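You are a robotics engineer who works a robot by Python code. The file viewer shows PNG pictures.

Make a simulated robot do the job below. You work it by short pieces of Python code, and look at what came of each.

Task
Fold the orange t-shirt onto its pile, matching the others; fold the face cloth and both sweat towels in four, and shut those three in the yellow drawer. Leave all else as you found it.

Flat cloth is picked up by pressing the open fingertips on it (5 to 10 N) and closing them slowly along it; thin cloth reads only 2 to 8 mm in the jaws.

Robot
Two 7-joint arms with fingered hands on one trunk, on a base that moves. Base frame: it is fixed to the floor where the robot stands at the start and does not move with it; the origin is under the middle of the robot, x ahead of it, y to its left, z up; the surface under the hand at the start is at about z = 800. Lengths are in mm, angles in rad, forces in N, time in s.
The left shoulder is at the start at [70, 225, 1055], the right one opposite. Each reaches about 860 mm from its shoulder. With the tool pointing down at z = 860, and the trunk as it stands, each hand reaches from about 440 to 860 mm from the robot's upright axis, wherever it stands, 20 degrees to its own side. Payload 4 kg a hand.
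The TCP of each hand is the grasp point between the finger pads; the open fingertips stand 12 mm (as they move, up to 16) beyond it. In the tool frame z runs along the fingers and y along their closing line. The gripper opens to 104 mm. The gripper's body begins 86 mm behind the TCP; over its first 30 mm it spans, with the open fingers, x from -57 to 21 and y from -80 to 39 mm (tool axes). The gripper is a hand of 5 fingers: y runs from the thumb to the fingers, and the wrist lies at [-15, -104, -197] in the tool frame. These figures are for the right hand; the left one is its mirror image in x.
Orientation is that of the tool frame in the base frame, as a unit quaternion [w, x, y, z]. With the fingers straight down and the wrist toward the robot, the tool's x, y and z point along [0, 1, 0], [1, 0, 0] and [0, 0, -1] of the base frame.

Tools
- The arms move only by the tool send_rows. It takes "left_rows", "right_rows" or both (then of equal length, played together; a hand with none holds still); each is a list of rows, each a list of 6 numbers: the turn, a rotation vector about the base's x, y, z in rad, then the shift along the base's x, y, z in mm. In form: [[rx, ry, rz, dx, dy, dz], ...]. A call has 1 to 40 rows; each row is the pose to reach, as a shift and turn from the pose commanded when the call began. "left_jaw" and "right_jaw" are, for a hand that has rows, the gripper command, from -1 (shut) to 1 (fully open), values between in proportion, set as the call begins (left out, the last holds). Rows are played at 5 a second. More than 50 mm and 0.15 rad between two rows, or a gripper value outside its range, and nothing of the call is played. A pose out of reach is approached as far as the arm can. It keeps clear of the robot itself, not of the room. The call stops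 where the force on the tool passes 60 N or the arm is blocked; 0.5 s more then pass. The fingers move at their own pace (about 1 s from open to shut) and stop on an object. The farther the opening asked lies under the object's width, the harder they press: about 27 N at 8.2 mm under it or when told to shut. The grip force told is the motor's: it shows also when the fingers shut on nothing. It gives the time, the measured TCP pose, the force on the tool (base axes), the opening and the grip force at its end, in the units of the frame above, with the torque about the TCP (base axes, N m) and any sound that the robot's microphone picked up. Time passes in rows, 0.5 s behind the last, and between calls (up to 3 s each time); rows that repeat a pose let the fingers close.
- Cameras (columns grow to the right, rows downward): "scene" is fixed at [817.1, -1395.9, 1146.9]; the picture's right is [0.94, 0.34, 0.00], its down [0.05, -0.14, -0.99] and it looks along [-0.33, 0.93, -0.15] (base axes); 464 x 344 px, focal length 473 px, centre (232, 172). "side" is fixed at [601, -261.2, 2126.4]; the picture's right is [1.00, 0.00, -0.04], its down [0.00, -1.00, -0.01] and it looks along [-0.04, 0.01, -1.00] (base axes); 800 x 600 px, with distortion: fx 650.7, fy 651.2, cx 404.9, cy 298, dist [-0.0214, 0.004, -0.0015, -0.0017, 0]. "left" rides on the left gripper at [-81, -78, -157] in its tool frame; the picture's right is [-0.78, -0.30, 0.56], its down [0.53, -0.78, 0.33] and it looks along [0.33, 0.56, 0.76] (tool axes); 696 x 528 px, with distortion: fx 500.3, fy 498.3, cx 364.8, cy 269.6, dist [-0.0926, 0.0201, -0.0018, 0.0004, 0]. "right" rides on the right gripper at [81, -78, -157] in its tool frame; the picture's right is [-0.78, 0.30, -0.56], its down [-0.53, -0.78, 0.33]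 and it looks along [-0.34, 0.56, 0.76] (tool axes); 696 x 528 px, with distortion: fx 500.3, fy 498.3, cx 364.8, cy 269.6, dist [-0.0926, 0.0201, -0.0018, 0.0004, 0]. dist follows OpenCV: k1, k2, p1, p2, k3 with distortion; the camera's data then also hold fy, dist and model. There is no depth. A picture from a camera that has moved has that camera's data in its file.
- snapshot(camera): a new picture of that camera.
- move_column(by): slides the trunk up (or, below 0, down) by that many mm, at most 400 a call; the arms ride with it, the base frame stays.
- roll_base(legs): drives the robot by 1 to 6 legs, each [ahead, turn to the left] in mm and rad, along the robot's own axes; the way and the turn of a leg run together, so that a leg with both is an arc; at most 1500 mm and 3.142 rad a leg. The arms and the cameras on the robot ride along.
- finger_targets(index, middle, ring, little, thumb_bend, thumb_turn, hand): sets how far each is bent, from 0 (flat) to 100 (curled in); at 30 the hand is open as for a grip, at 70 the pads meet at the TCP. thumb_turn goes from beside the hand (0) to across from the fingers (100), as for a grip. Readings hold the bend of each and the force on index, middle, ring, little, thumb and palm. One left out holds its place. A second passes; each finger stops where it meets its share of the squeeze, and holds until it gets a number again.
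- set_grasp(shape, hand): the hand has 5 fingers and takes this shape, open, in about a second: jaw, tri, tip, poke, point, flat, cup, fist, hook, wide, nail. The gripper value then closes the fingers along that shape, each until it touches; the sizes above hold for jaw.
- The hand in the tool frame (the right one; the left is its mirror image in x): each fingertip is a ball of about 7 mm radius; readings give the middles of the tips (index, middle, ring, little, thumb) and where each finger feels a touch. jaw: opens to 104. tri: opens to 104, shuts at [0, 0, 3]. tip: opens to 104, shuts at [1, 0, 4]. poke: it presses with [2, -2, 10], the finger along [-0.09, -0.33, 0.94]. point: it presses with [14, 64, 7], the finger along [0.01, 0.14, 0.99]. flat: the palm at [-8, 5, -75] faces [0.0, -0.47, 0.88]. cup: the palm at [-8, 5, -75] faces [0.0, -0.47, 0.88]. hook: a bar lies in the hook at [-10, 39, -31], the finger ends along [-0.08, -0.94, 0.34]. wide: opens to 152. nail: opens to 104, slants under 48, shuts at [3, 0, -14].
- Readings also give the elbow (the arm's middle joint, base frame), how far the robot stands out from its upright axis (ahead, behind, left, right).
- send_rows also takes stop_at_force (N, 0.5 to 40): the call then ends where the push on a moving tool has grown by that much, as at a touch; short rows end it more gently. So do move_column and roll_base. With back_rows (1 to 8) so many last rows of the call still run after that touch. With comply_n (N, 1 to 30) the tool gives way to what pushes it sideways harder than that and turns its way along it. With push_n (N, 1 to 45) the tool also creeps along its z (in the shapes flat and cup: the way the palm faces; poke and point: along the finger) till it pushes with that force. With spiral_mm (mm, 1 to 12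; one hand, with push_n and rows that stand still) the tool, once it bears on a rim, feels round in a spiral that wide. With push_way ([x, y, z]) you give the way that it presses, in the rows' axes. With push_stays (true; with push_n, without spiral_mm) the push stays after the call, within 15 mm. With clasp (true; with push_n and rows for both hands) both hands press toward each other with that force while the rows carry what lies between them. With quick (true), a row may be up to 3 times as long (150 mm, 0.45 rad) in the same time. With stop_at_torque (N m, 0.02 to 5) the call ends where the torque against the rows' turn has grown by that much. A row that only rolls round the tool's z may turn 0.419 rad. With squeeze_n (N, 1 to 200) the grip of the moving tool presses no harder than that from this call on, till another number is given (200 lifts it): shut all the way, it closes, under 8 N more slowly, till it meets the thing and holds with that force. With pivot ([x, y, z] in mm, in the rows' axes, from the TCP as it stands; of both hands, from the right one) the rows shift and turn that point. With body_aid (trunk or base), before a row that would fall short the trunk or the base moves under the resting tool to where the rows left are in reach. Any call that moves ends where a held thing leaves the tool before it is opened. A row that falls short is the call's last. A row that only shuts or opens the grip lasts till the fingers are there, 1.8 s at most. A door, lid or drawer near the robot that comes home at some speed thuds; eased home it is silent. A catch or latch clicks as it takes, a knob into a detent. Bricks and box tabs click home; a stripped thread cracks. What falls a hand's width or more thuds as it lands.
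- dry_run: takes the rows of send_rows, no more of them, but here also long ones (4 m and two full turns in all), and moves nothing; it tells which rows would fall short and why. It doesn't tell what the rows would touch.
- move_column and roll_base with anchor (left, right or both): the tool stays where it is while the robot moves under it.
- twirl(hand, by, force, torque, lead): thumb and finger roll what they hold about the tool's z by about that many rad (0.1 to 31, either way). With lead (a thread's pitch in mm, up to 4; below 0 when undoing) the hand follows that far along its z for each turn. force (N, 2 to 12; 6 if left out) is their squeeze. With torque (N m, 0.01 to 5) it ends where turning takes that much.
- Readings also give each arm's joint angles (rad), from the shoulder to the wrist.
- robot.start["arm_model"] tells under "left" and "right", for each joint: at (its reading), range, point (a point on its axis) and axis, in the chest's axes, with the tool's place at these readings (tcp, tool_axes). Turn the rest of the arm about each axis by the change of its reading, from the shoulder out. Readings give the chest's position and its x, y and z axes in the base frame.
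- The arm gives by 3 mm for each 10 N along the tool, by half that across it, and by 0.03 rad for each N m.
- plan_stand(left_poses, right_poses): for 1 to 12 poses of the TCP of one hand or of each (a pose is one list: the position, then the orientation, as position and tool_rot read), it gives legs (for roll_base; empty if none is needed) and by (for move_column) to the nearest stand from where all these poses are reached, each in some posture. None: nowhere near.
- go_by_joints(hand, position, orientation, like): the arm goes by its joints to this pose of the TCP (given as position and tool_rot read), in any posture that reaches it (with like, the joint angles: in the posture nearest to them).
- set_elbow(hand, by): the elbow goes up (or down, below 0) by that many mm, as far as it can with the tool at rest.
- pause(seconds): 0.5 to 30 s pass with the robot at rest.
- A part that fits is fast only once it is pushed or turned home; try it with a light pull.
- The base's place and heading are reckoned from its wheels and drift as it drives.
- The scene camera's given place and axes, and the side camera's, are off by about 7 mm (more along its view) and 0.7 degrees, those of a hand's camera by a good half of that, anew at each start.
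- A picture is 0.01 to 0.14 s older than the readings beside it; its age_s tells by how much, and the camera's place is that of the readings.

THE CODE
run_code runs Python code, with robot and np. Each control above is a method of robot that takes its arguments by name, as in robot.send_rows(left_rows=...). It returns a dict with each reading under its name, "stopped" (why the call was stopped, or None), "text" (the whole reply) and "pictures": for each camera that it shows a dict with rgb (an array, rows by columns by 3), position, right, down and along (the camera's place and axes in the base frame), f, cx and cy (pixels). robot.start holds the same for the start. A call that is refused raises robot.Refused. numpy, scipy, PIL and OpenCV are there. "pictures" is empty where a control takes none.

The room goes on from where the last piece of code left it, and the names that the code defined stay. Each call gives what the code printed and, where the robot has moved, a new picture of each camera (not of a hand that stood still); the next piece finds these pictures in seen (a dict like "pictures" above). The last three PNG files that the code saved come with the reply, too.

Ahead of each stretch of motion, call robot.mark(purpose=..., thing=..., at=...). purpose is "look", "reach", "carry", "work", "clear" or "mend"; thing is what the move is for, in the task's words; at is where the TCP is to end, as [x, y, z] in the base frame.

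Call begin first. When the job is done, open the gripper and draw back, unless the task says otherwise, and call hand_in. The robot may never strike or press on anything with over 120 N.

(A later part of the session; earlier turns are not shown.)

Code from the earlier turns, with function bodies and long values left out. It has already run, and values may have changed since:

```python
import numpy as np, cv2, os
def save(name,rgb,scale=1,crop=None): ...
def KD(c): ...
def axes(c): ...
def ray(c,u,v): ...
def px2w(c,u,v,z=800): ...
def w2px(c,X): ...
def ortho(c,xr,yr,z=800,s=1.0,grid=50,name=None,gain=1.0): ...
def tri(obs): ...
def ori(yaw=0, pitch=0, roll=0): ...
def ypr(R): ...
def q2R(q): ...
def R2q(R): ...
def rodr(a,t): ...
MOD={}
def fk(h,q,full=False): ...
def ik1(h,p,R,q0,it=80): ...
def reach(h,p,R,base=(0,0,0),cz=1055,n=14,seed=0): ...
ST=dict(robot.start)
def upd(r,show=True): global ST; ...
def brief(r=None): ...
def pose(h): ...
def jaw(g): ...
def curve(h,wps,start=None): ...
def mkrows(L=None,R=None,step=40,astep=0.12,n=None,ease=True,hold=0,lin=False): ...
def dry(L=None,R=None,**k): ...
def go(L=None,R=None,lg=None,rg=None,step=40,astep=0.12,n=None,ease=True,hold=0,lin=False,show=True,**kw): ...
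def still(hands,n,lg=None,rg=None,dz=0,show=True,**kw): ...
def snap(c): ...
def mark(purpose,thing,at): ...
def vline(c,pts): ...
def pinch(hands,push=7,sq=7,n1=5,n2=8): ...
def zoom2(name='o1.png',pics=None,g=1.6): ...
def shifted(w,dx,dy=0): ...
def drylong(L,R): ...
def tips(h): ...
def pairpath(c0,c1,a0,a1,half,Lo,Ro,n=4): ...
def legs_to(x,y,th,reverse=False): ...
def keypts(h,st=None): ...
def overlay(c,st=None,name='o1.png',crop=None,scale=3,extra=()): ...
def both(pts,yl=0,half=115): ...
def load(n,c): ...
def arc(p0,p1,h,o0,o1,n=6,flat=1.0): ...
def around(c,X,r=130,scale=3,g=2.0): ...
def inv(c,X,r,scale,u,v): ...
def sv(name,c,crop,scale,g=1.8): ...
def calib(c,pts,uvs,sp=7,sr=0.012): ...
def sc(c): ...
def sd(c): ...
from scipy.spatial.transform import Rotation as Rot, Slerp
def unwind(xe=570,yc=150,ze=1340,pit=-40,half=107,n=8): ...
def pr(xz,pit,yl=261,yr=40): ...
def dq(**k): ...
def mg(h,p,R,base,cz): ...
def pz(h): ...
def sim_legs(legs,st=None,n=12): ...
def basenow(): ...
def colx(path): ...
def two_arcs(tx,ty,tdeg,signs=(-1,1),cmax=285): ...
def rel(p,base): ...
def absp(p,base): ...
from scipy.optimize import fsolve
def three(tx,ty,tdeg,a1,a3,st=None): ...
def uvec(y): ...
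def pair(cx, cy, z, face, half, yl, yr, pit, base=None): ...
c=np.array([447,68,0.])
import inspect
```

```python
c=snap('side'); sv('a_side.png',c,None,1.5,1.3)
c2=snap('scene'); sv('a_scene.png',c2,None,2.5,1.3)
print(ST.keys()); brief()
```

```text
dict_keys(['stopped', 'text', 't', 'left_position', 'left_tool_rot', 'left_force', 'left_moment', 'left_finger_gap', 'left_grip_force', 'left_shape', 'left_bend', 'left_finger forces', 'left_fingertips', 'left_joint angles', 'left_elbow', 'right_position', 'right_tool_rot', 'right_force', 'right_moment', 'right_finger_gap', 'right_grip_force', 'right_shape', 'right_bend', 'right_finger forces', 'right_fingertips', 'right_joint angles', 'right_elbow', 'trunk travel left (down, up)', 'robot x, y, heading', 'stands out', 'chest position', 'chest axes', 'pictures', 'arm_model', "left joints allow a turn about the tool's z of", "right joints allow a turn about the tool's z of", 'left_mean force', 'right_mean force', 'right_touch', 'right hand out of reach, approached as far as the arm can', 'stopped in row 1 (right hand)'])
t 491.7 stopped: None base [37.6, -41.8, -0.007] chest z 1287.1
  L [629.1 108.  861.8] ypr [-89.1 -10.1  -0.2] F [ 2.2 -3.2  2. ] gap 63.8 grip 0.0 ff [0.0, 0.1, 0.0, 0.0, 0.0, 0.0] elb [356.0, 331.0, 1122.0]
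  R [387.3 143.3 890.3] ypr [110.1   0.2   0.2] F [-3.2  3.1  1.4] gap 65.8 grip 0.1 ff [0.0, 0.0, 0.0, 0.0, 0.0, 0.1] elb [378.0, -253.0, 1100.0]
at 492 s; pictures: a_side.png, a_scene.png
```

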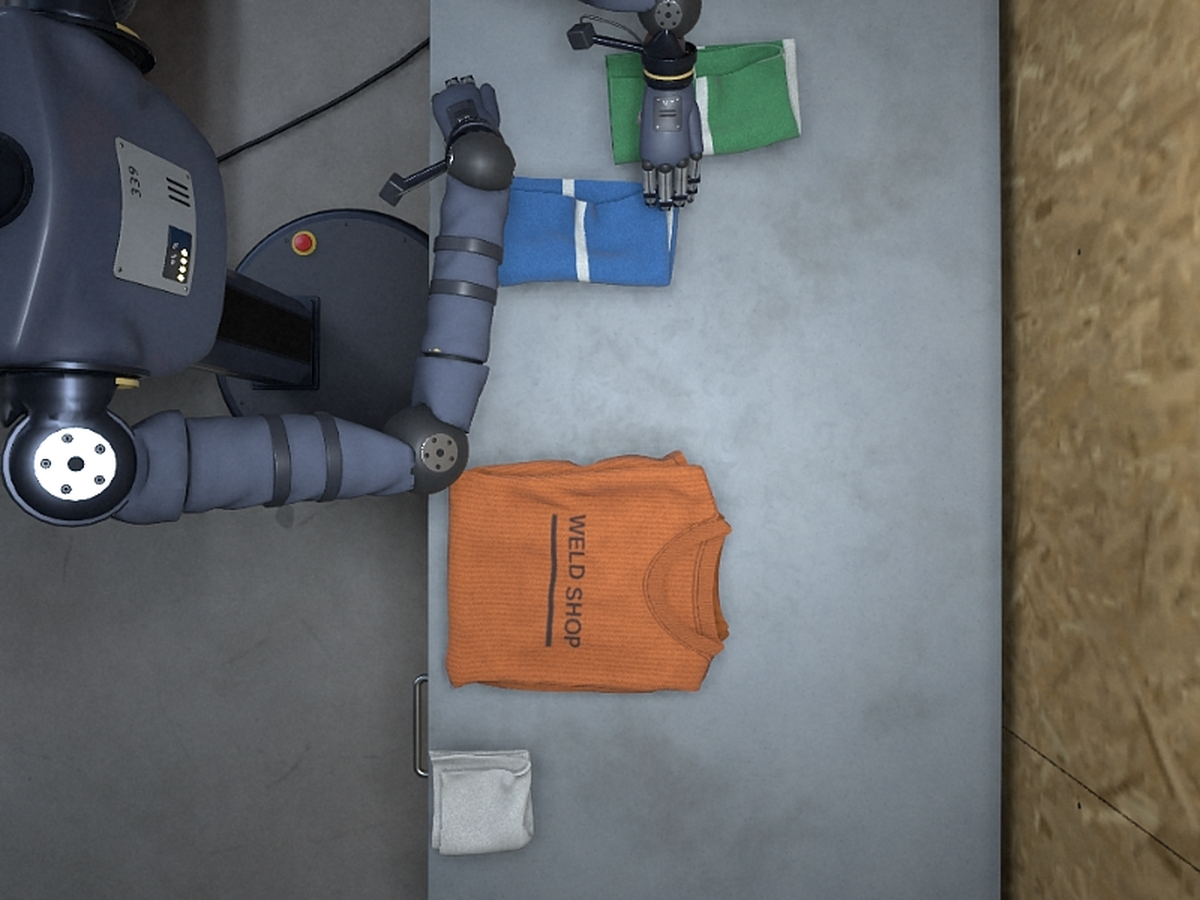

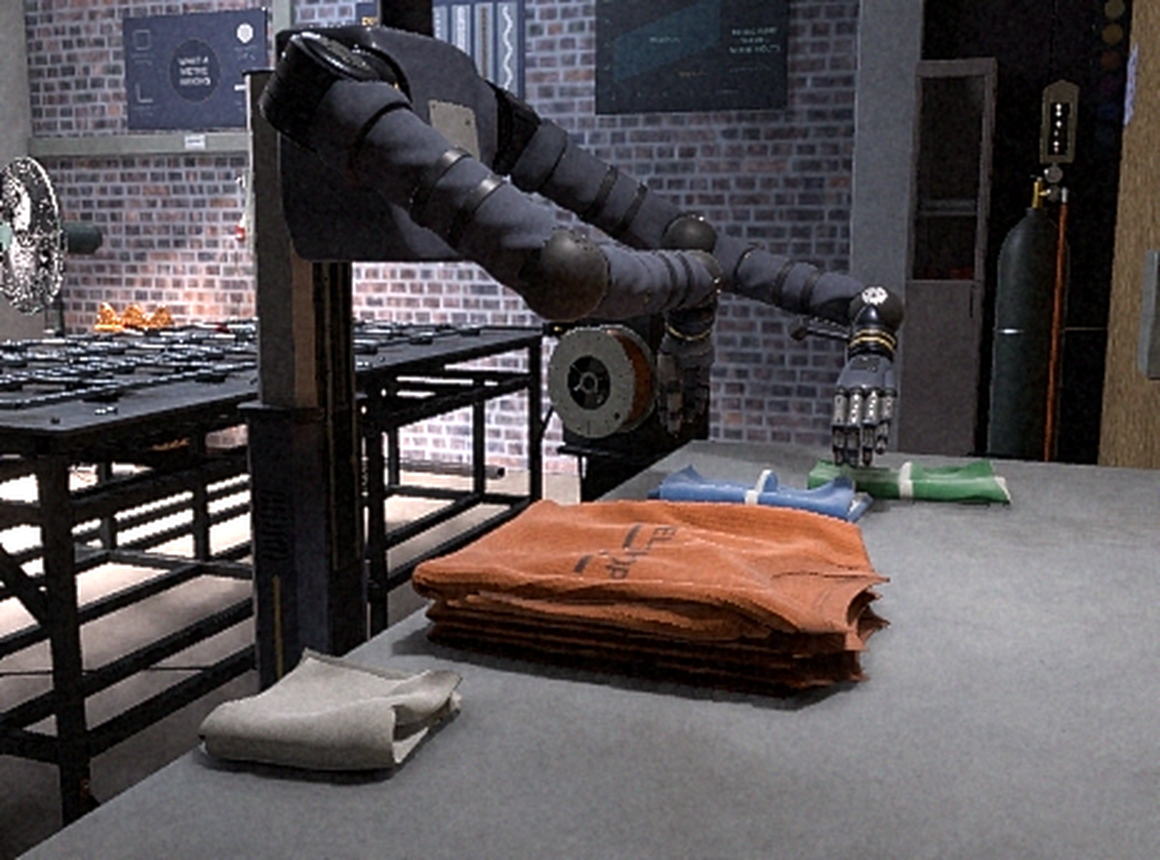

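```python
print(ST['trunk travel left (down, up)'])
for h in ('left','right'): print(h,np.round(MOD[h]['rng'],2).tolist(), ST[h+'_joint angles'])
for S in [(150,-230,-90),(150,-230,-70),(100,-230,-90),(150,-180,-90),(150,-230,-110)]:
  for cz in (1130,1200):
    for pit in (-30,-45):
        print(S,cz,pit,[mg('right',(x,-650,720),ori(0,pit,0),S,cz) for x in (277,150,30,-90)])
```

```text
[-782.0, 158.0]
left [[-1.15, 2.97], [-0.4, 2.57], [-2.57, 2.57], [0.03, 2.51], [-2.86, 2.86], [-2.01, 2.01], [-3.0, 3.0]] [0.946, 0.525, -1.131, 0.923, 1.939, -1.143, -1.504]
right [[-1.15, 2.97], [-0.4, 2.57], [-2.57, 2.57], [0.03, 2.51], [-2.86, 2.86], [-2.01, 2.01], [-3.0, 3.0]] [0.963, 0.012, -1.499, 1.475, 1.304, -1.014, -0.592]
(150, -230, -90) 1130 -30 [0.76, 0.88, 0.91, 0.96]
(150, -230, -90) 1130 -45 [0.78, 1.04, 0.93, 0.44]
(150, -230, -90) 1200 -30 [0.69, 0.9, 0.9, 0.81]
(150, -230, -90) 1200 -45 [0.68, 0.92, 0.73, 0.49]
(150, -230, -70) 1130 -30 [0.72, 0.65, 0.72, 0.6]
(150, -230, -70) 1130 -45 [0.86, 0.81, 0.91, 0.71]
(150, -230, -70) 1200 -30 [0.95, 0.87, 0.94, 0.98]
(150, -230, -70) 1200 -45 [0.96, 1.08, 0.96, 0.62]
(100, -230, -90) 1130 -30 [0.65, 0.91, 0.88, 0.99]
(100, -230, -90) 1130 -45 [0.65, 0.91, 1.06, 0.72]
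(100, -230, -90) 1200 -30 [0.56, 0.85, 0.92, 1.05]
(100, -230, -90) 1200 -45 [0.55, 0.85, 0.87, 0.74]
(150, -180, -90) 1130 -30 [0.67, 0.92, 0.85, 0.77]
(150, -180, -90) 1130 -45 [0.7, 0.95, 0.86, 0.62]
(150, -180, -90) 1200 -30 [0.62, 0.83, 0.83, 0.82]
(150, -180, -90) 1200 -45 [0.57, 0.83, 0.68, 0.37]
(150, -230, -110) 1130 -30 [0.34, 0.59, 0.78, 0.59]
(150, -230, -110) 1130 -45 [0.31, 0.55, 0.67, 0.55]
(150, -230, -110) 1200 -30 [0.24, 0.51, 0.69, 0.56]
(150, -230, -110) 1200 -45 [0.15, 0.45, 0.63, None]
at 492 s; pictures: none, as the robot has not moved
```

```python
def emu(p,R,S,cz):
    b=basenow(); Sr=(S[0],S[1],np.radians(S[2]))
    q=absp(rel(p,Sr),b); q[2]+=ST['chest position'][2]-cz
    return (q, Rot.from_euler('z',b[2]-Sr[2]).as_matrix()@R)
S=(150,-230,-90); cz=1187
def longdry(L=None,R=None):
    rows={}
    for h,w in (('left',L),('right',R)):
        if w is None: continue
        p0,R0_=pose(h)
        rows[h+'_rows']=[list(map(float,np.r_[Rot.from_matrix(R_@R0_.T).as_rotvec(),p-p0])) for p,R_ in w]
    t=robot.dry_run(**rows)['text'].split('\n')
    return ' | '.join(x for x in t if 'fingertips' not in x)[:900]
E=lambda p,R: emu(p,R,S,cz)
Rw=[E((170,-650,870),ori(0,-25,0)),E((235,-650,765),ori(0,-45,0)),E((277,-650,720),ori(0,-45,0)),E((150,-650,720),ori(0,-45,0)),E((0,-650,720),ori(0,-45,0)),E((-90,-650,720),ori(0,-45,0))]
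Lw=[E((410,-750,900),ori(-90,0,0))]*6
print(Rw[0][0],Lw[0][0])
print(longdry(L=Lw,R=Rw))
for x in (277,-90): print(reach('right',np.array((x,-650,720.)),ori(0,-45,0),S,cz))
print(reach('left',np.array((385,-780,815.)),ori(-90,8,0),S,cz))
for p in [(150,-550,680),(150,-750,680),(30,-550,680),(30,-800,680),(250,-800,680),(250,-500,680)]:
    print(p,[mg('left',p,ori(y,0,0),S,cz) for y in (-90,-135,-180)],[mg('right',p,ori(y,0,0),S,cz) for y in (-90,-45,0)])
```

```text
[457.7 -24.7 970.1] [ 559.4  214.6 1000.1]
every row is in reach
(0.7, [0.73, 0.3, -1.55, 1.14, -0.19, 0.63, 0.88], [-154.0, -514.0, 948.0])
(0.53, [0.95, 0.82, -2.04, 0.94, 0.23, 1.39, 0.59], [-304.0, -489.0, 1042.0])
(0.74, [1.11, 0.9, -1.46, 1.77, 0.8, -1.08, 1.03], [622.0, -497.0, 1091.0])
(150, -550, 680) [0.6, 0.55, 0.7] [0.6, 0.55, 0.7]
(150, -750, 680) [0.63, 0.8, 0.7] [0.63, 0.8, 0.7]
(30, -550, 680) [0.4, 0.61, 0.64] [0.42, 0.45, 0.62]
(30, -800, 680) [0.22, 0.38, None] [0.91, 0.98, 0.75]
(250, -800, 680) [0.86, 0.94, 0.73] [0.28, 0.44, 0.17]
(250, -500, 680) [0.37, 0.37, 0.51] [0.42, 0.66, 0.72]
at 492 s; pictures: scene, side
```

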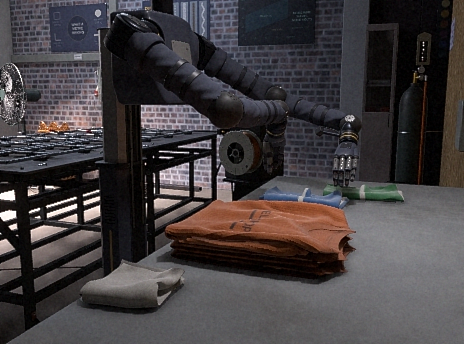

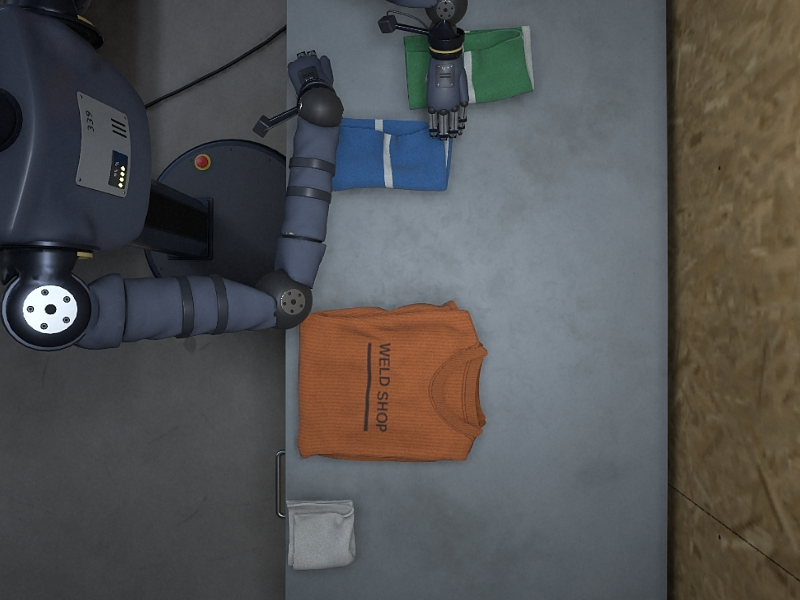

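```python
pl,Rl=pose('left'); pr,Rr=pose('right')
Lw=[(pl+[-10,15,70],ori(-75,-8,0)),E((410,-750,905),ori(-90,0,0))]
Rw=[(pr+[15,-40,50],ori(105,-8,0)),E((170,-650,875),ori(0,-25,0))]
ok,t=dq(L=Lw,R=Rw); print(ok,t)
b=basenow()
def f(v): return sim_legs([(v[0],np.radians(-90)-b[2]),(v[1],0)],b)[-1][:2]-[150,-230]
v=fsolve(f,[176,76]); legs=[[float(v[0]),float(np.radians(-90)-b[2])],[float(v[1]),0.]]
print(legs,colx(sim_legs(legs,b)))
if ok:
    mark('reach','yellow drawer handle',(277,-650,720))
    go(L=Lw,R=Rw,lg=55,rg=50)
    if ST['stopped'] is None and min(ST['left_elbow'][2],ST['right_elbow'][2])>1000:
        r=robot.roll_base(legs=legs); upd(r)
```

```text
True every row is in reach
[[176.8845401865283, -1.5637963267948967], [75.01043329245704, 0.0]] 225.00000000000006
t 495.4 stopped: None base [37.6, -41.8, -0.007] chest z 1286.7
  L [ 560.1  215.2 1005. ] ypr [-0.5 -0.  -0.2] F [ 1.9 -0.4 -1. ] gap 54.8 grip 0.0 ff [0.0, 0.0, 0.1, 0.0, 0.1, 0.1] elb [256.0, 469.0, 1206.0]
  R [457.9 -24.7 974.9] ypr [ 89.6 -24.8   0.1] F [-4.1  3.5  3.7] gap 49.8 grip 0.1 ff [0.0, 0.0, 0.1, 0.0, 0.0, 0.0] elb [298.0, -459.0, 1100.0]
  >> left joints allow a turn about the tool's z of: [3.665, -2.094] | right joints allow a turn about the tool's z of: [2.269, -2.793]
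t 500.9 stopped: None base [148.5, -233.3, -1.606] chest z 1286.8
  L [ 389.5 -760.6 1005.8] ypr [-92.1  -0.   -0.1] F [ 0.  -0.7 -1.1] gap 54.8 grip 0.2 ff [0.0, 0.1, 0.0, 0.0, 0.0, 0.0] elb [652.0, -466.0, 1206.0]
  R [ 153.1 -652.8  975.6] ypr [ -2.2 -25.   -0. ] F [3.2 2.3 3. ] gap 49.8 grip 0.0 ff [0.0, 0.0, 0.0, 0.0, 0.1, 0.1] elb [-278.0, -482.0, 1099.0]
at 501 s; pictures: scene, right, left, side
```

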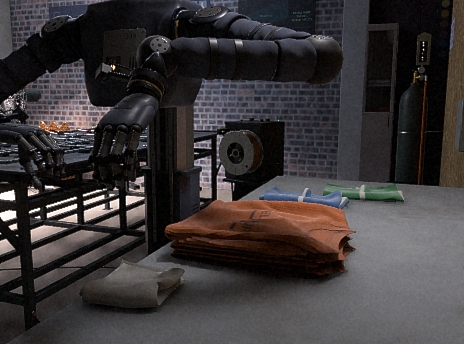

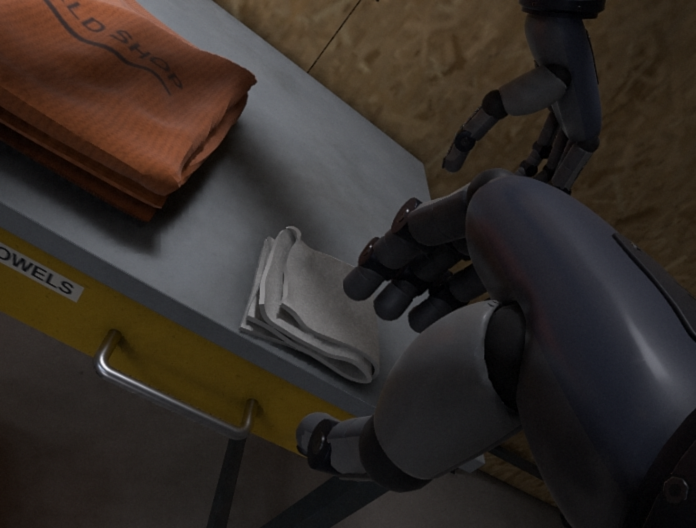

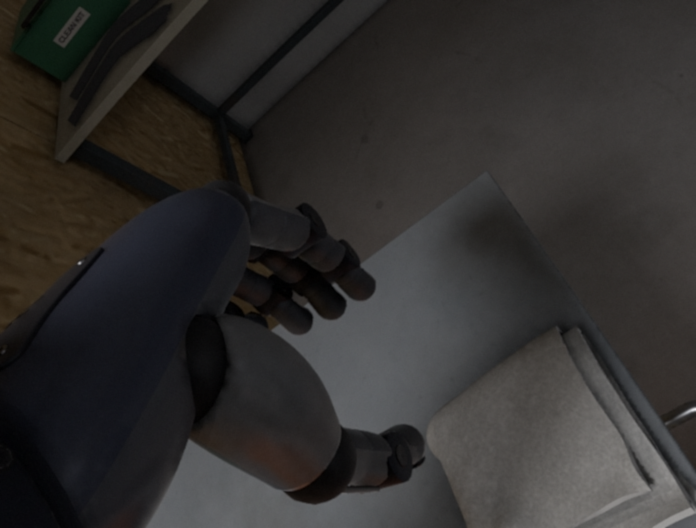

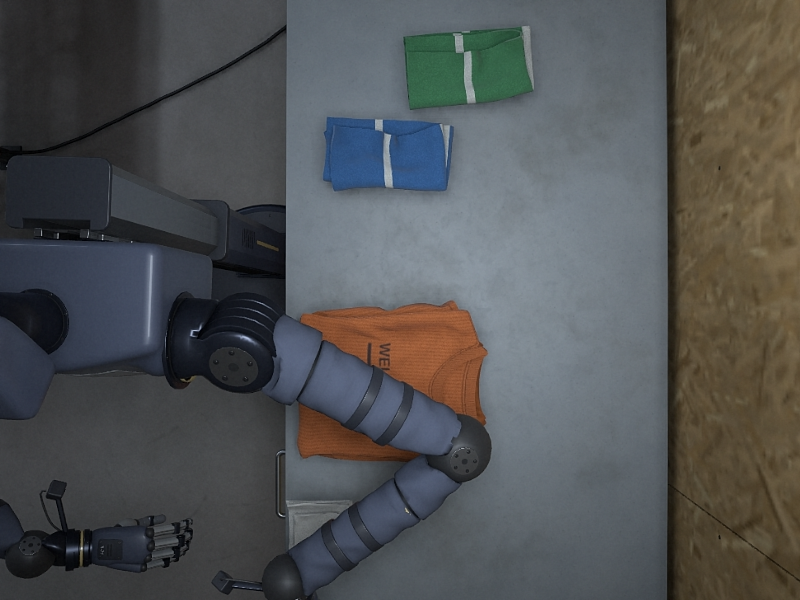

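```python
H1=dict(seen['right']); L1=dict(seen['left']); SD1=dict(seen['side'])
r=robot.move_column(by=-100); upd(r)
H2=snap('right'); SD2=snap('side'); L2=snap('left')
sv('h1.png',H1,(60,280,340,480),4,2.0); sv('h2.png',H2,(0,150,400,450),3,2.0)
overlay(sd(SD2),name='o1.png',crop=(0,400,400,600),scale=3)
```

```text
t 502.7 stopped: None base [148.5, -233.1, -1.606] chest z 1185.8
  L [ 389.5 -762.1  905.9] ypr [-92.1   0.    0. ] F [-1.7 -1.6 -1.5] gap 54.8 grip 0.1 ff [0.0, 0.0, 0.0, 0.0, 0.1, 0.1] elb [652.0, -466.0, 1106.0]
  R [ 152.7 -653.5  875.8] ypr [ -2.2 -24.9  -0.1] F [4.5 2.8 2.4] gap 49.8 grip 0.2 ff [0.1, 0.1, 0.0, 0.0, 0.1, 0.0] elb [-279.0, -481.9, 999.0]
at 503 s; pictures: scene, right, left, side, h1.png, h2.png, o1.png
```

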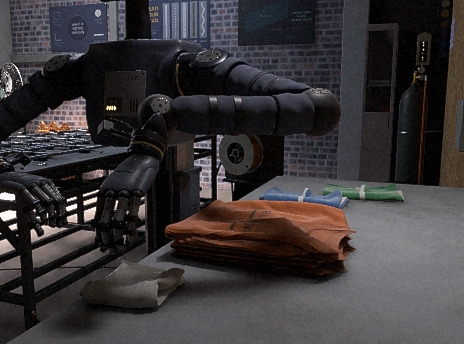

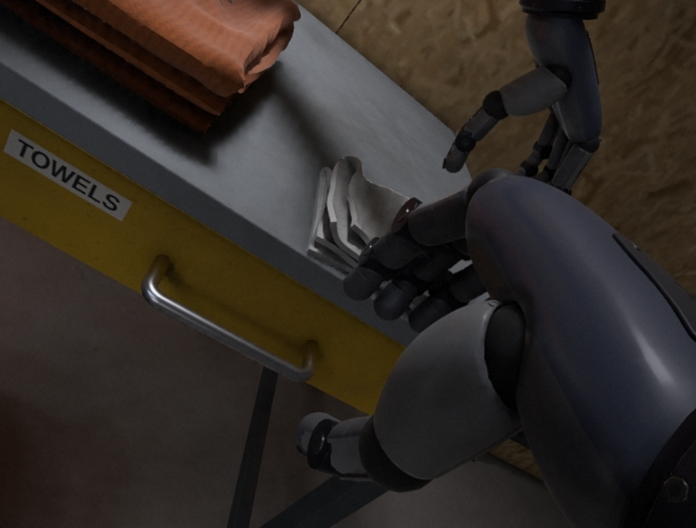

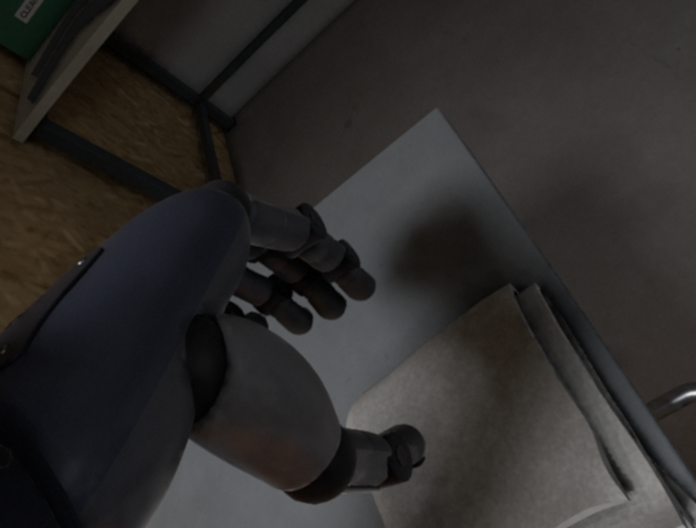

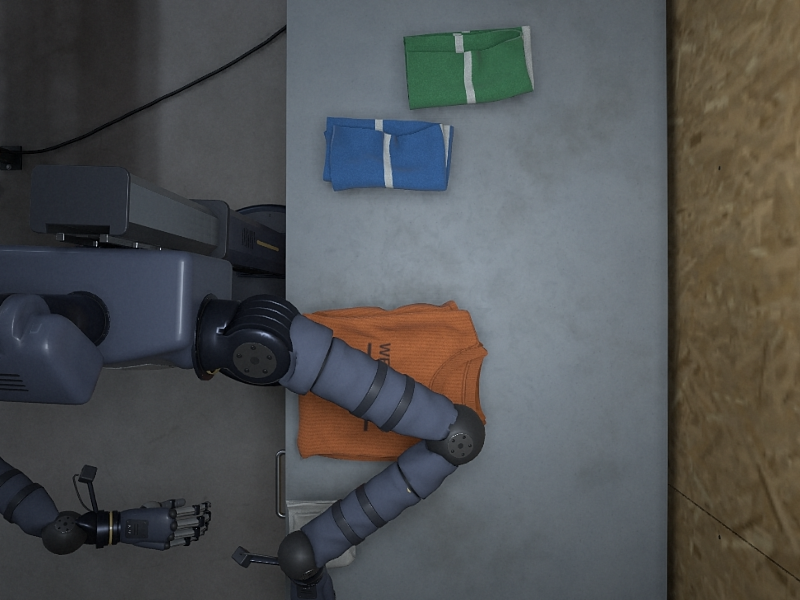

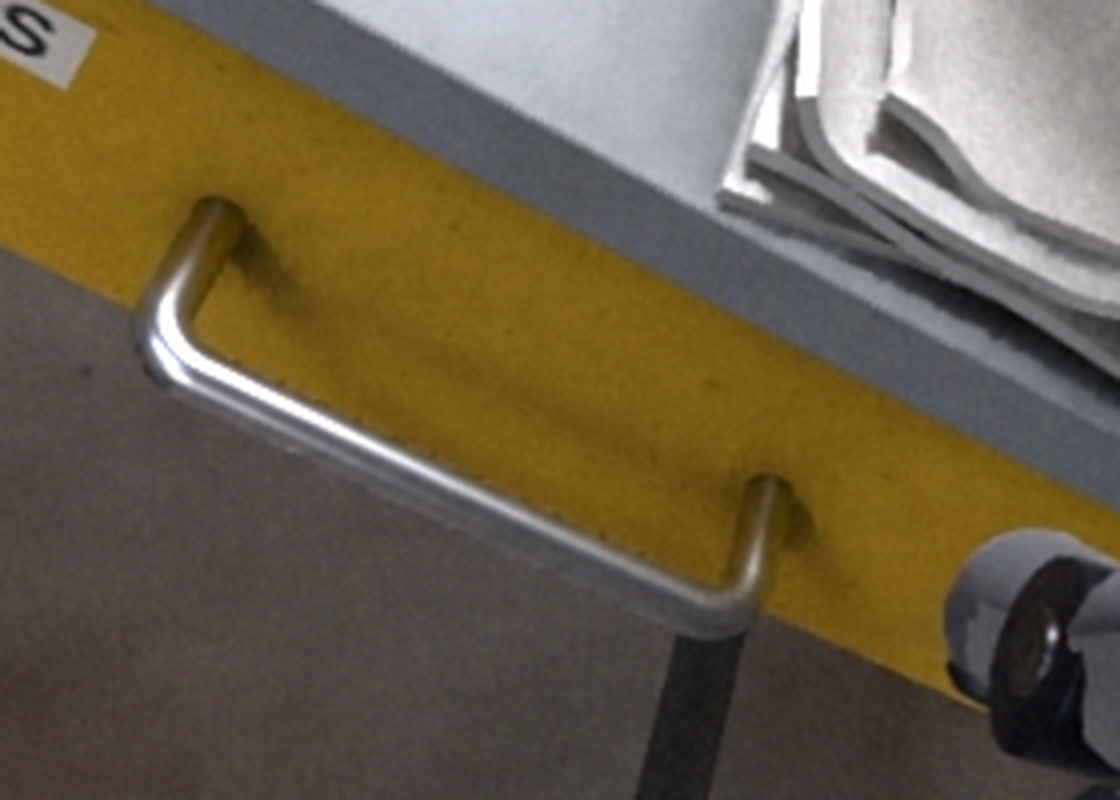

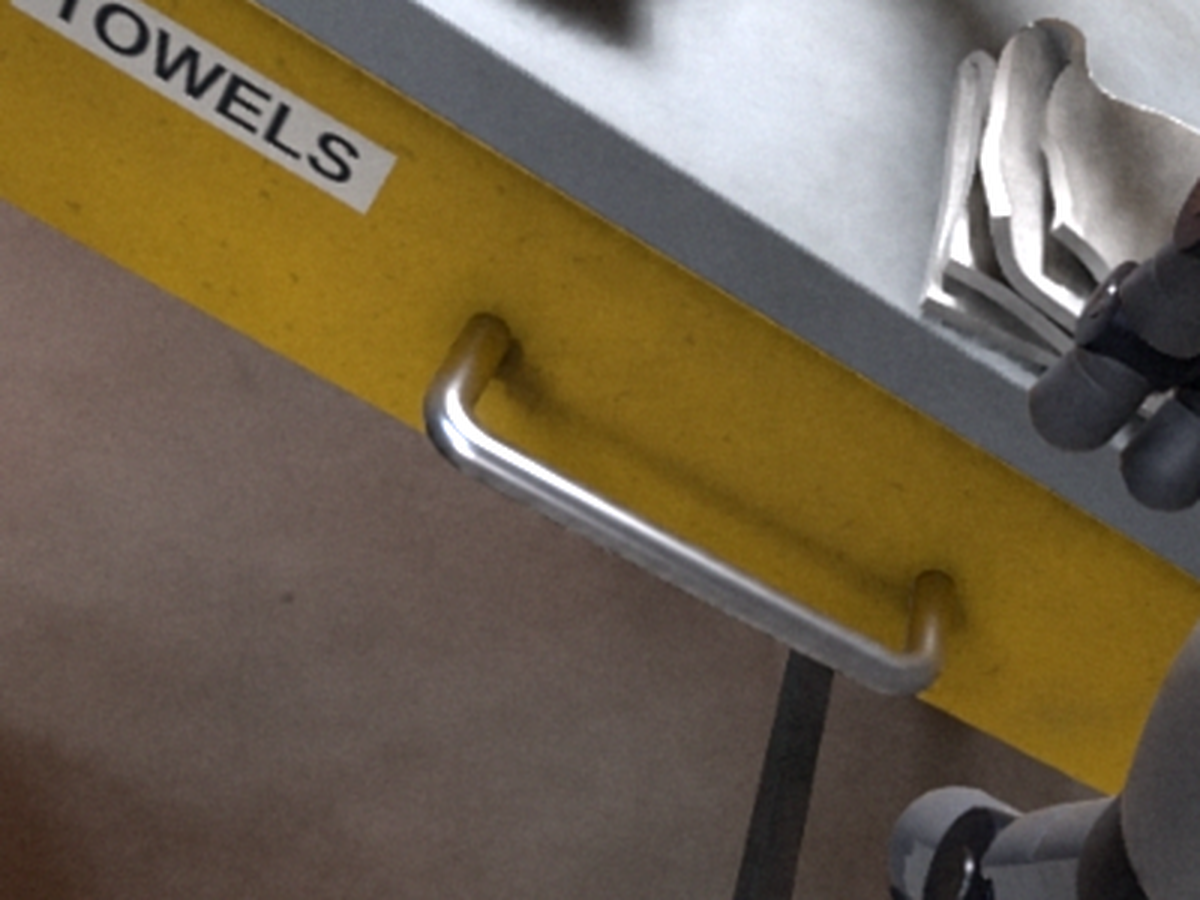

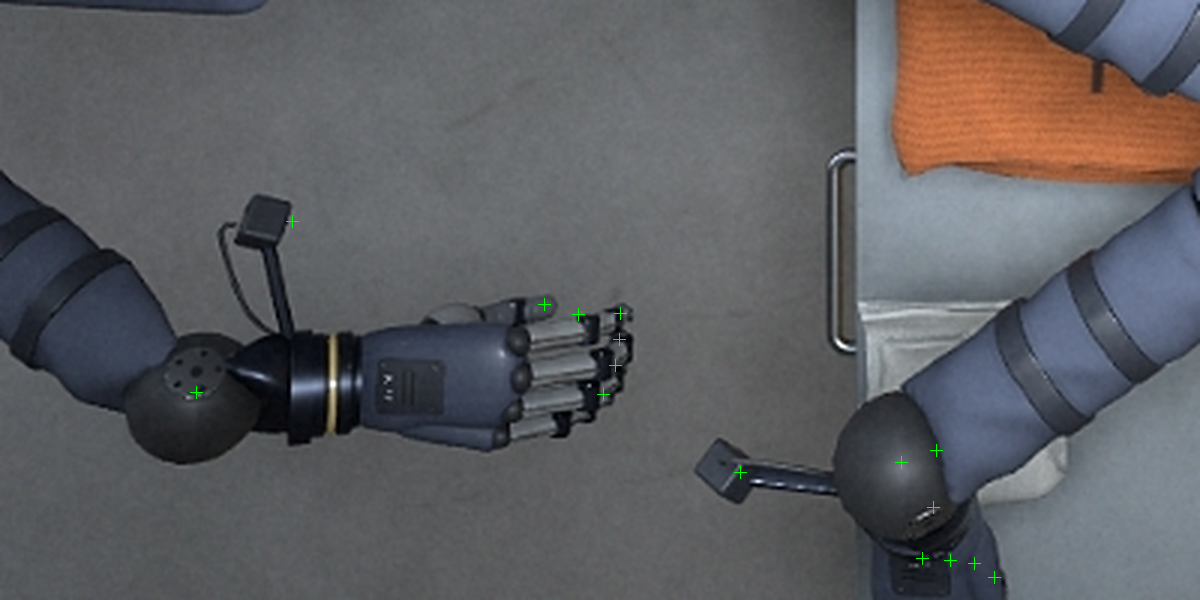

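```python
p1=lambda u,v:(H1,60+u/4-.5,280+v/4-.5); p2=lambda u,v:(H2,u/3-.5,150+v/3-.5)
print('postA',tri([p1(218,218),p2(488,335)]))
print('postB',tri([p1(770,493),p2(934,590)]))
print('bendA',tri([p1(160,350),p2(448,430)]))
print('bendB',tri([p1(733,608),p2(918,668)]))
print('label',tri([p1(68,90),p2(366,213)]),tri([p1(95,30),p2(396,157)]))
print('cloth corner',tri([p1(720,205),p2(922,312)]))
def plane(c,a,b):
    o,d1=ray(c,*a); _,d2=ray(c,*b); n=np.cross(d1,d2); n/=np.linalg.norm(n); return n,n@o
def line_at(pls,y):
    A=np.array([[n[0],n[2]] for n,d in pls]); b=np.array([d-n[1]*y for n,d in pls]); return np.linalg.lstsq(A,b,rcond=None)[0]
P1=plane(H1,p1(220,388)[1:],p1(680,604)[1:]); P2=plane(H2,p2(500,470)[1:],p2(870,662)[1:]); P3=plane(sd(SD2),(832/3-.5,400+180/3-.5),(832/3-.5,400+330/3-.5))
for y in (-600,-650,-700): print(y,line_at([P1,P2],y),line_at([P2,P3],y),line_at([P1,P2,P3],y))
# front's lower edge and table edge on plane x=317/313
def atx(c,u,v,x):
    o,d=ray(c,u,v); return o+d*(x-o[0])/d[0]
print('front low edge',atx(*p2(0,200),317),atx(*p2(1110,793),317),'top',atx(*p2(255,3),317),'table low',atx(*p2(258,0),313),'table top',atx(*p2(415,0),313))
```

```text
postA (array([ 330.6, -581.2,  717. ]), [array([0.2, 0.1]), array([-0.2, -0.1])])
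postB (array([ 332.7, -724.3,  714.6]), [array([0.2, 0.2]), array([-0.2, -0.2])])
bendA (array([ 292.2, -584.1,  718. ]), [array([0.1, 0.1]), array([-0.1, -0.1])])
bendB (array([ 290.3, -717.1,  724.6]), [array([-0.1, -0.1]), array([0.1, 0.2])])
label (array([ 330.1, -541.1,  731.7]), [array([-0.1, -0.1]), array([0.1, 0.1])]) (array([ 331.2, -540.2,  750.4]), [array([0.3, 0.1]), array([-0.3, -0.2])])
cloth corner (array([ 326.4, -663.5,  796.7]), [array([-0.1, -0.1]), array([0.1, 0.1])])
-600 [294.1 712.8] [282.7 724.1] [283.2 725.2]
-650 [291.6 716.2] [282.9 724.7] [283.3 725.6]
-700 [289.  719.6] [283.2 725.4] [283.4 726. ]
front low edge [ 317.  -468.4  688. ] [ 317.  -811.2  690. ] top [ 317.  -500.8  776.8] table low [ 313.  -502.   780.7] table top [ 313.  -529.4  802.1]
at 503 s; pictures: none, as the robot has not moved
```

```python
BAR=np.array([283,-641,725.]); Rh=ori(0,-48,0); zt=Rh[:,2]
Rw=[(BAR-zt*75+[0,0,5],ori(0,-42,0)),(BAR-zt*28,Rh)]
ok,t=dq(R=Rw); print(ok,t)
if ok:
    mark('reach','yellow drawer handle',BAR+zt*4)
    go(R=Rw,rg=44,step=30)
    H3=snap('right'); p3=lambda u,v:(H3,u,v)
    overlay(H3,name='o1.png',crop=(100,150,500,528),scale=3,extra=[np.array([283,y,725.]) for y in (-590,-620,-650,-680,-710)])
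```

```text
True every row is in reach
t 504.7 stopped: None base [148.5, -233.1, -1.606] chest z 1186.5
  L [ 389.4 -762.1  904.9] ypr [-92.1   0.1  -0.1] F [-1.9 -1.8 -0.5] gap 54.8 grip 0.0 ff [0.0, 0.0, 0.1, 0.0, 0.1, 0.1] elb [652.0, -466.0, 1106.0]
  R [ 262.6 -641.5  742.5] ypr [  0.3 -48.1  -0.1] F [3.7 2.7 3.8] gap 44.8 grip 0.0 ff [0.0, 0.0, 0.0, 0.0, 0.1, 0.0] elb [-140.0, -426.0, 889.0]
  >> right joints allow a turn about the tool's z of: [1.571, -2.094]
at 505 s; pictures: scene, right, side, o1.png
```

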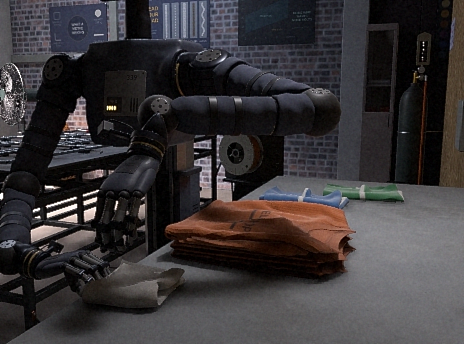

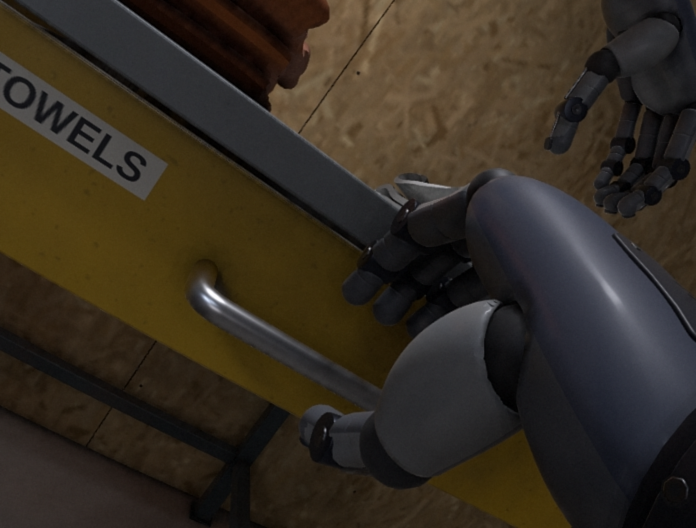

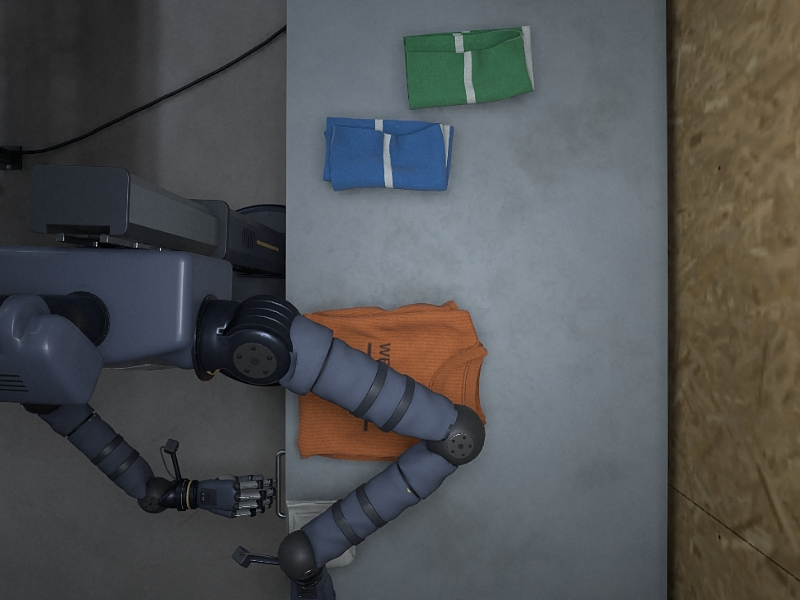

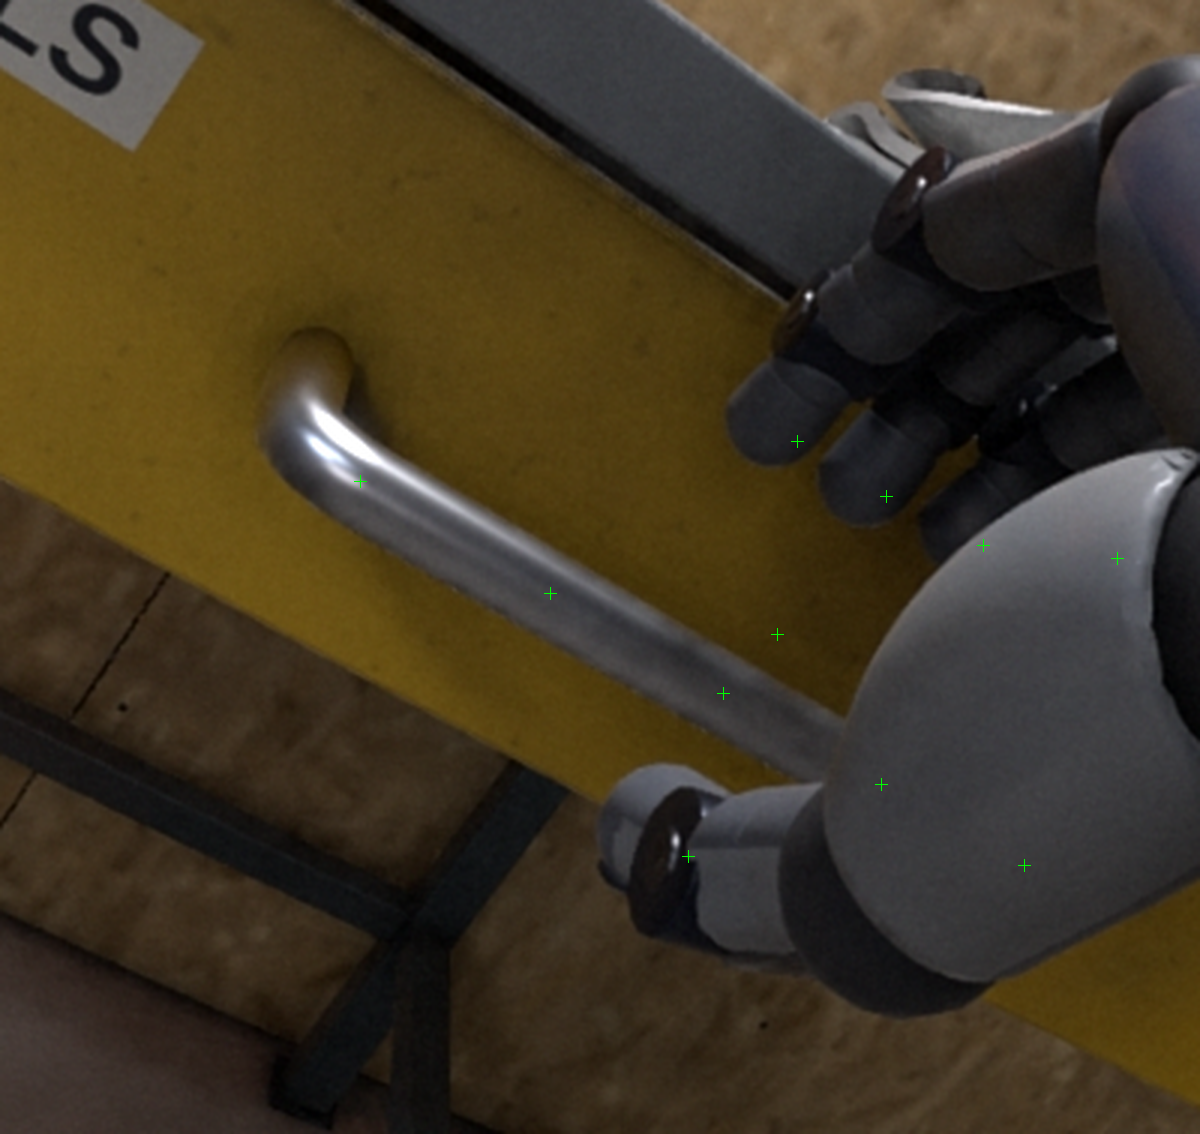

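```python
tgt=np.array([286.5,-641,720.])
mark('reach','yellow drawer handle',tgt)
go(R=[(tgt,Rh)],step=12,stop_at_force=10)
if ST['stopped'] is None:
    still(['right'],4,rg=0,squeeze_n=25)
print(tips('right').round(0))
```

```text
t 506.4 stopped: None base [148.5, -233.1, -1.606] chest z 1186.5
  L [ 389.3 -762.   905. ] ypr [-92.1   0.1  -0.1] F [-2.5 -1.  -0.2] gap 54.8 grip 0.1 ff [0.0, 0.0, 0.1, 0.0, 0.1, 0.1] elb [652.0, -466.0, 1106.0]
  R [ 286.6 -641.   719.9] ypr [ -0.2 -48.   -0. ] F [-0.1  0.3 -0.4] gap 44.8 grip 0.1 ff [0.0, 0.1, 0.1, 0.0, 0.0, 0.1] elb [-110.0, -428.0, 885.0]
  >> right joints allow a turn about the tool's z of: [1.571, -1.92]
t 509.1 stopped: None base [148.5, -233.1, -1.606] chest z 1186.4
  L [ 389.6 -762.3  904.7] ypr [-92.1   0.1  -0.1] F [-3.1 -0.7 -1.3] gap 54.8 grip 0.1 ff [0.0, 0.1, 0.0, 0.0, 0.1, 0.1] elb [652.0, -466.0, 1106.0]
  R [ 287.3 -641.1  718.4] ypr [  0.4 -47.8  -0.6] F [3.1 1.6 1.3] gap 3.8 grip 24.9 ff [10.0, 5.7, 2.8, 5.7, 23.8, 0.1] elb [-109.0, -427.0, 885.0]
  >> right joints allow a turn about the tool's z of: [1.571, -1.92]
[[ 297. -636.  724.]
 [ 297. -652.  723.]
 [ 295. -667.  729.]
 [ 284. -685.  734.]
 [ 285. -641.  712.]]
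at 509 s; pictures: scene, right, side
```

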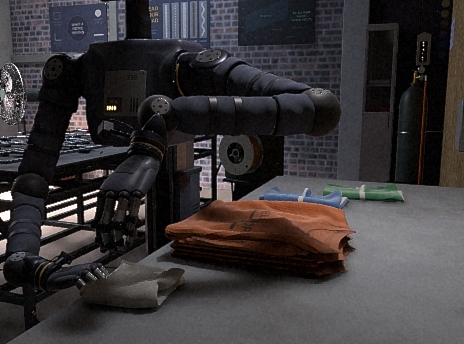

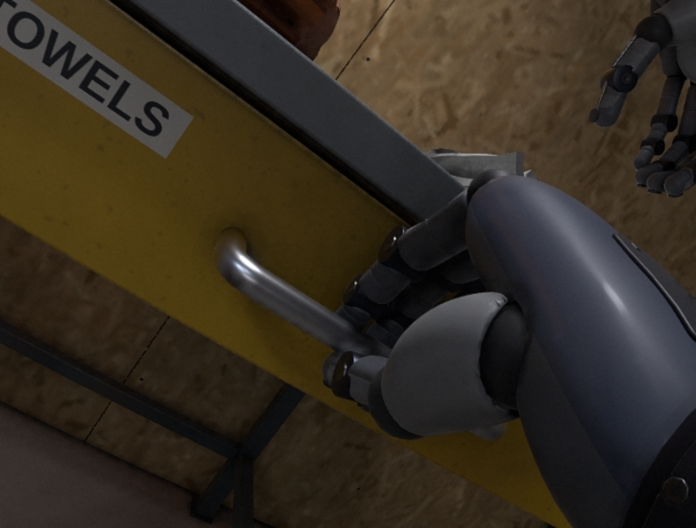

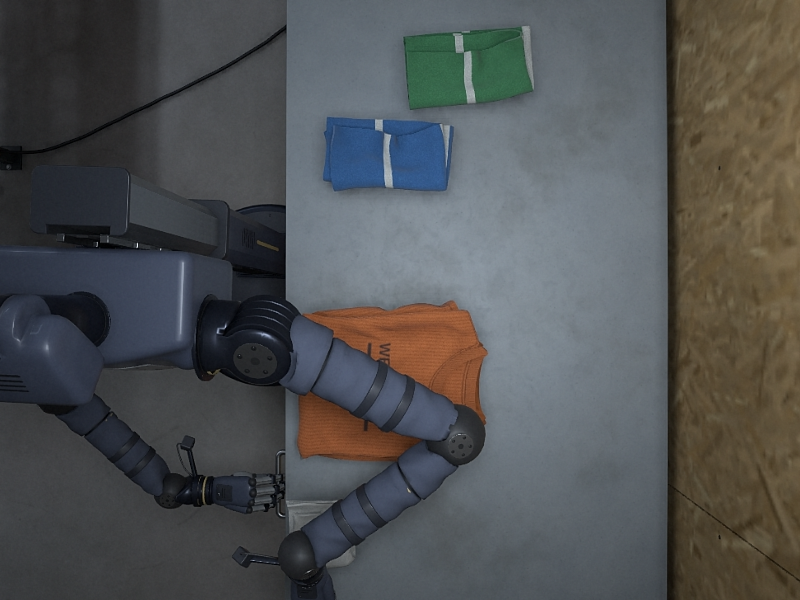

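```python
p,Rr=pose('right')
mark('work','yellow drawer',p+[-240,0,0])
go(R=[(p+[-40,0,0],Rr)],step=8,ease=False,stop_at_force=28,comply_n=8)
if ST['stopped'] is None:
    p2_,Rr=pose('right')
    go(R=[(np.array([p[0]-240,p2_[1],p2_[2]]),Rr)],step=16,comply_n=8)
```

```text
t 511.2 stopped: None base [148.5, -233.1, -1.606] chest z 1186.4
  L [ 389.5 -762.3  904.6] ypr [-92.1   0.1  -0.1] F [-2.3 -0.2 -2.3] gap 54.8 grip 0.1 ff [0.0, 0.1, 0.1, 0.0, 0.0, 0.1] elb [652.0, -466.0, 1106.0]
  R [ 248.2 -640.7  718.2] ypr [  0.2 -48.2  -0.3] F [ 4.2 -1.3 -3.1] gap 3.8 grip 25.2 ff [10.2, 6.3, 2.6, 4.7, 23.6, 0.0] elb [-135.0, -419.0, 885.0]
  >> right joints allow a turn about the tool's z of: [1.571, -1.92]
t 514.8 stopped: None base [148.5, -233.1, -1.606] chest z 1186.5
  L [ 389.3 -762.2  904.8] ypr [-92.1   0.1  -0.1] F [-0.9 -0.6 -1.5] gap 54.8 grip 0.0 ff [0.0, 0.0, 0.0, 0.1, 0.0, 0.0] elb [652.0, -466.0, 1106.0]
  R [  47.  -640.   717.9] ypr [  0.2 -48.2  -0.2] F [1.6 1.3 0.2] gap 3.8 grip 25.5 ff [10.0, 6.0, 2.5, 4.7, 23.3, 0.0] elb [-235.0, -384.0, 909.0]
  >> right joints allow a turn about the tool's z of: [1.92, -1.571]
at 515 s; pictures: scene, right, side
```

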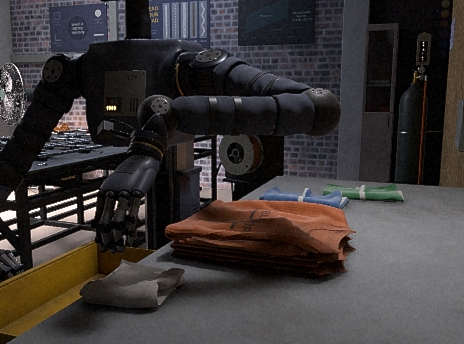

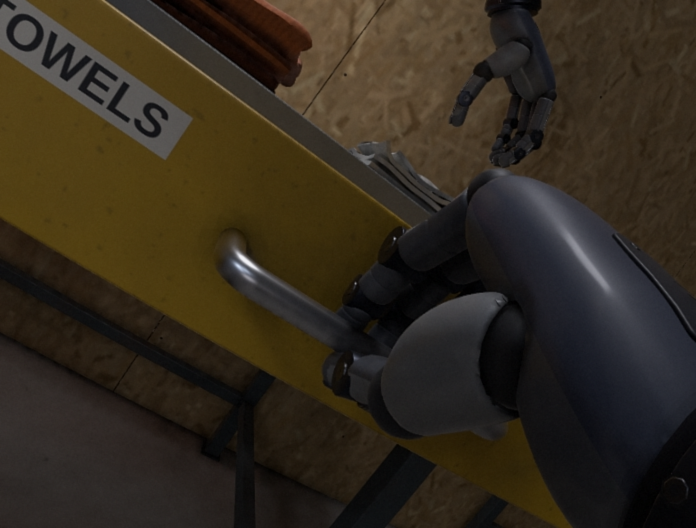

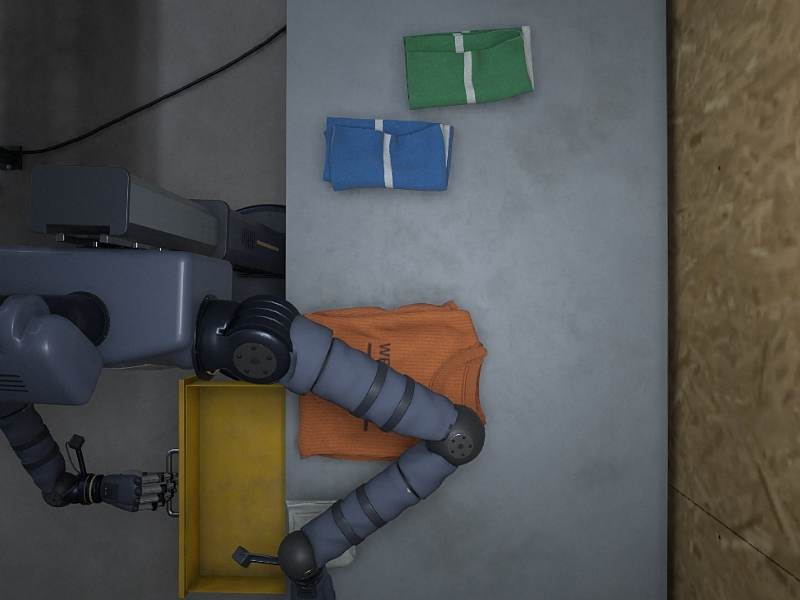

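```python
p,Rr=pose('right')
tgt=np.array([-95,p[1],p[2]])
ok,t=dq(R=[(tgt,Rr)]); print(ok,t)
mark('work','yellow drawer',tgt)
go(R=[(tgt,Rr)],step=10,ease=False,stop_at_force=8,comply_n=8)
c=snap('side'); ortho(sd(c),(-200,500),(-900,-380),z=690,s=1.6,name='o1.png',gain=1.5)
```

```text
True every row is in reach
t 520.5 stopped: stopped in row 14 (right hand): the force on the tool changed by as much as was asked; the commanded pose now lies on the row's line, as far along as the tool got base [148.5, -233.1, -1.606] chest z 1186.5
  L [ 388.7 -762.2  905.1] ypr [-92.1   0.1  -0. ] F [-1.7 -1.5  0. ] gap 54.8 grip 0.1 ff [0.1, 0.1, 0.1, 0.1, 0.0, 0.0] elb [652.0, -466.0, 1106.0]
  R [ -71.3 -639.9  716.6] ypr [  0.8 -48.3  -0.8] F [ 1.1  1.9 -0.6] gap 3.5 grip 25.3 ff [10.0, 5.4, 2.4, 7.0, 22.7, 0.0] elb [-264.0, -389.0, 929.0]
  >> right joints allow a turn about the tool's z of: [1.571, -1.222] | stopped in row 14 (right hand): the force on the tool changed by as much as was asked; the commanded pose now lies on the row's line, as far along as the tool got
at 520 s; pictures: scene, right, side, o1.png
```

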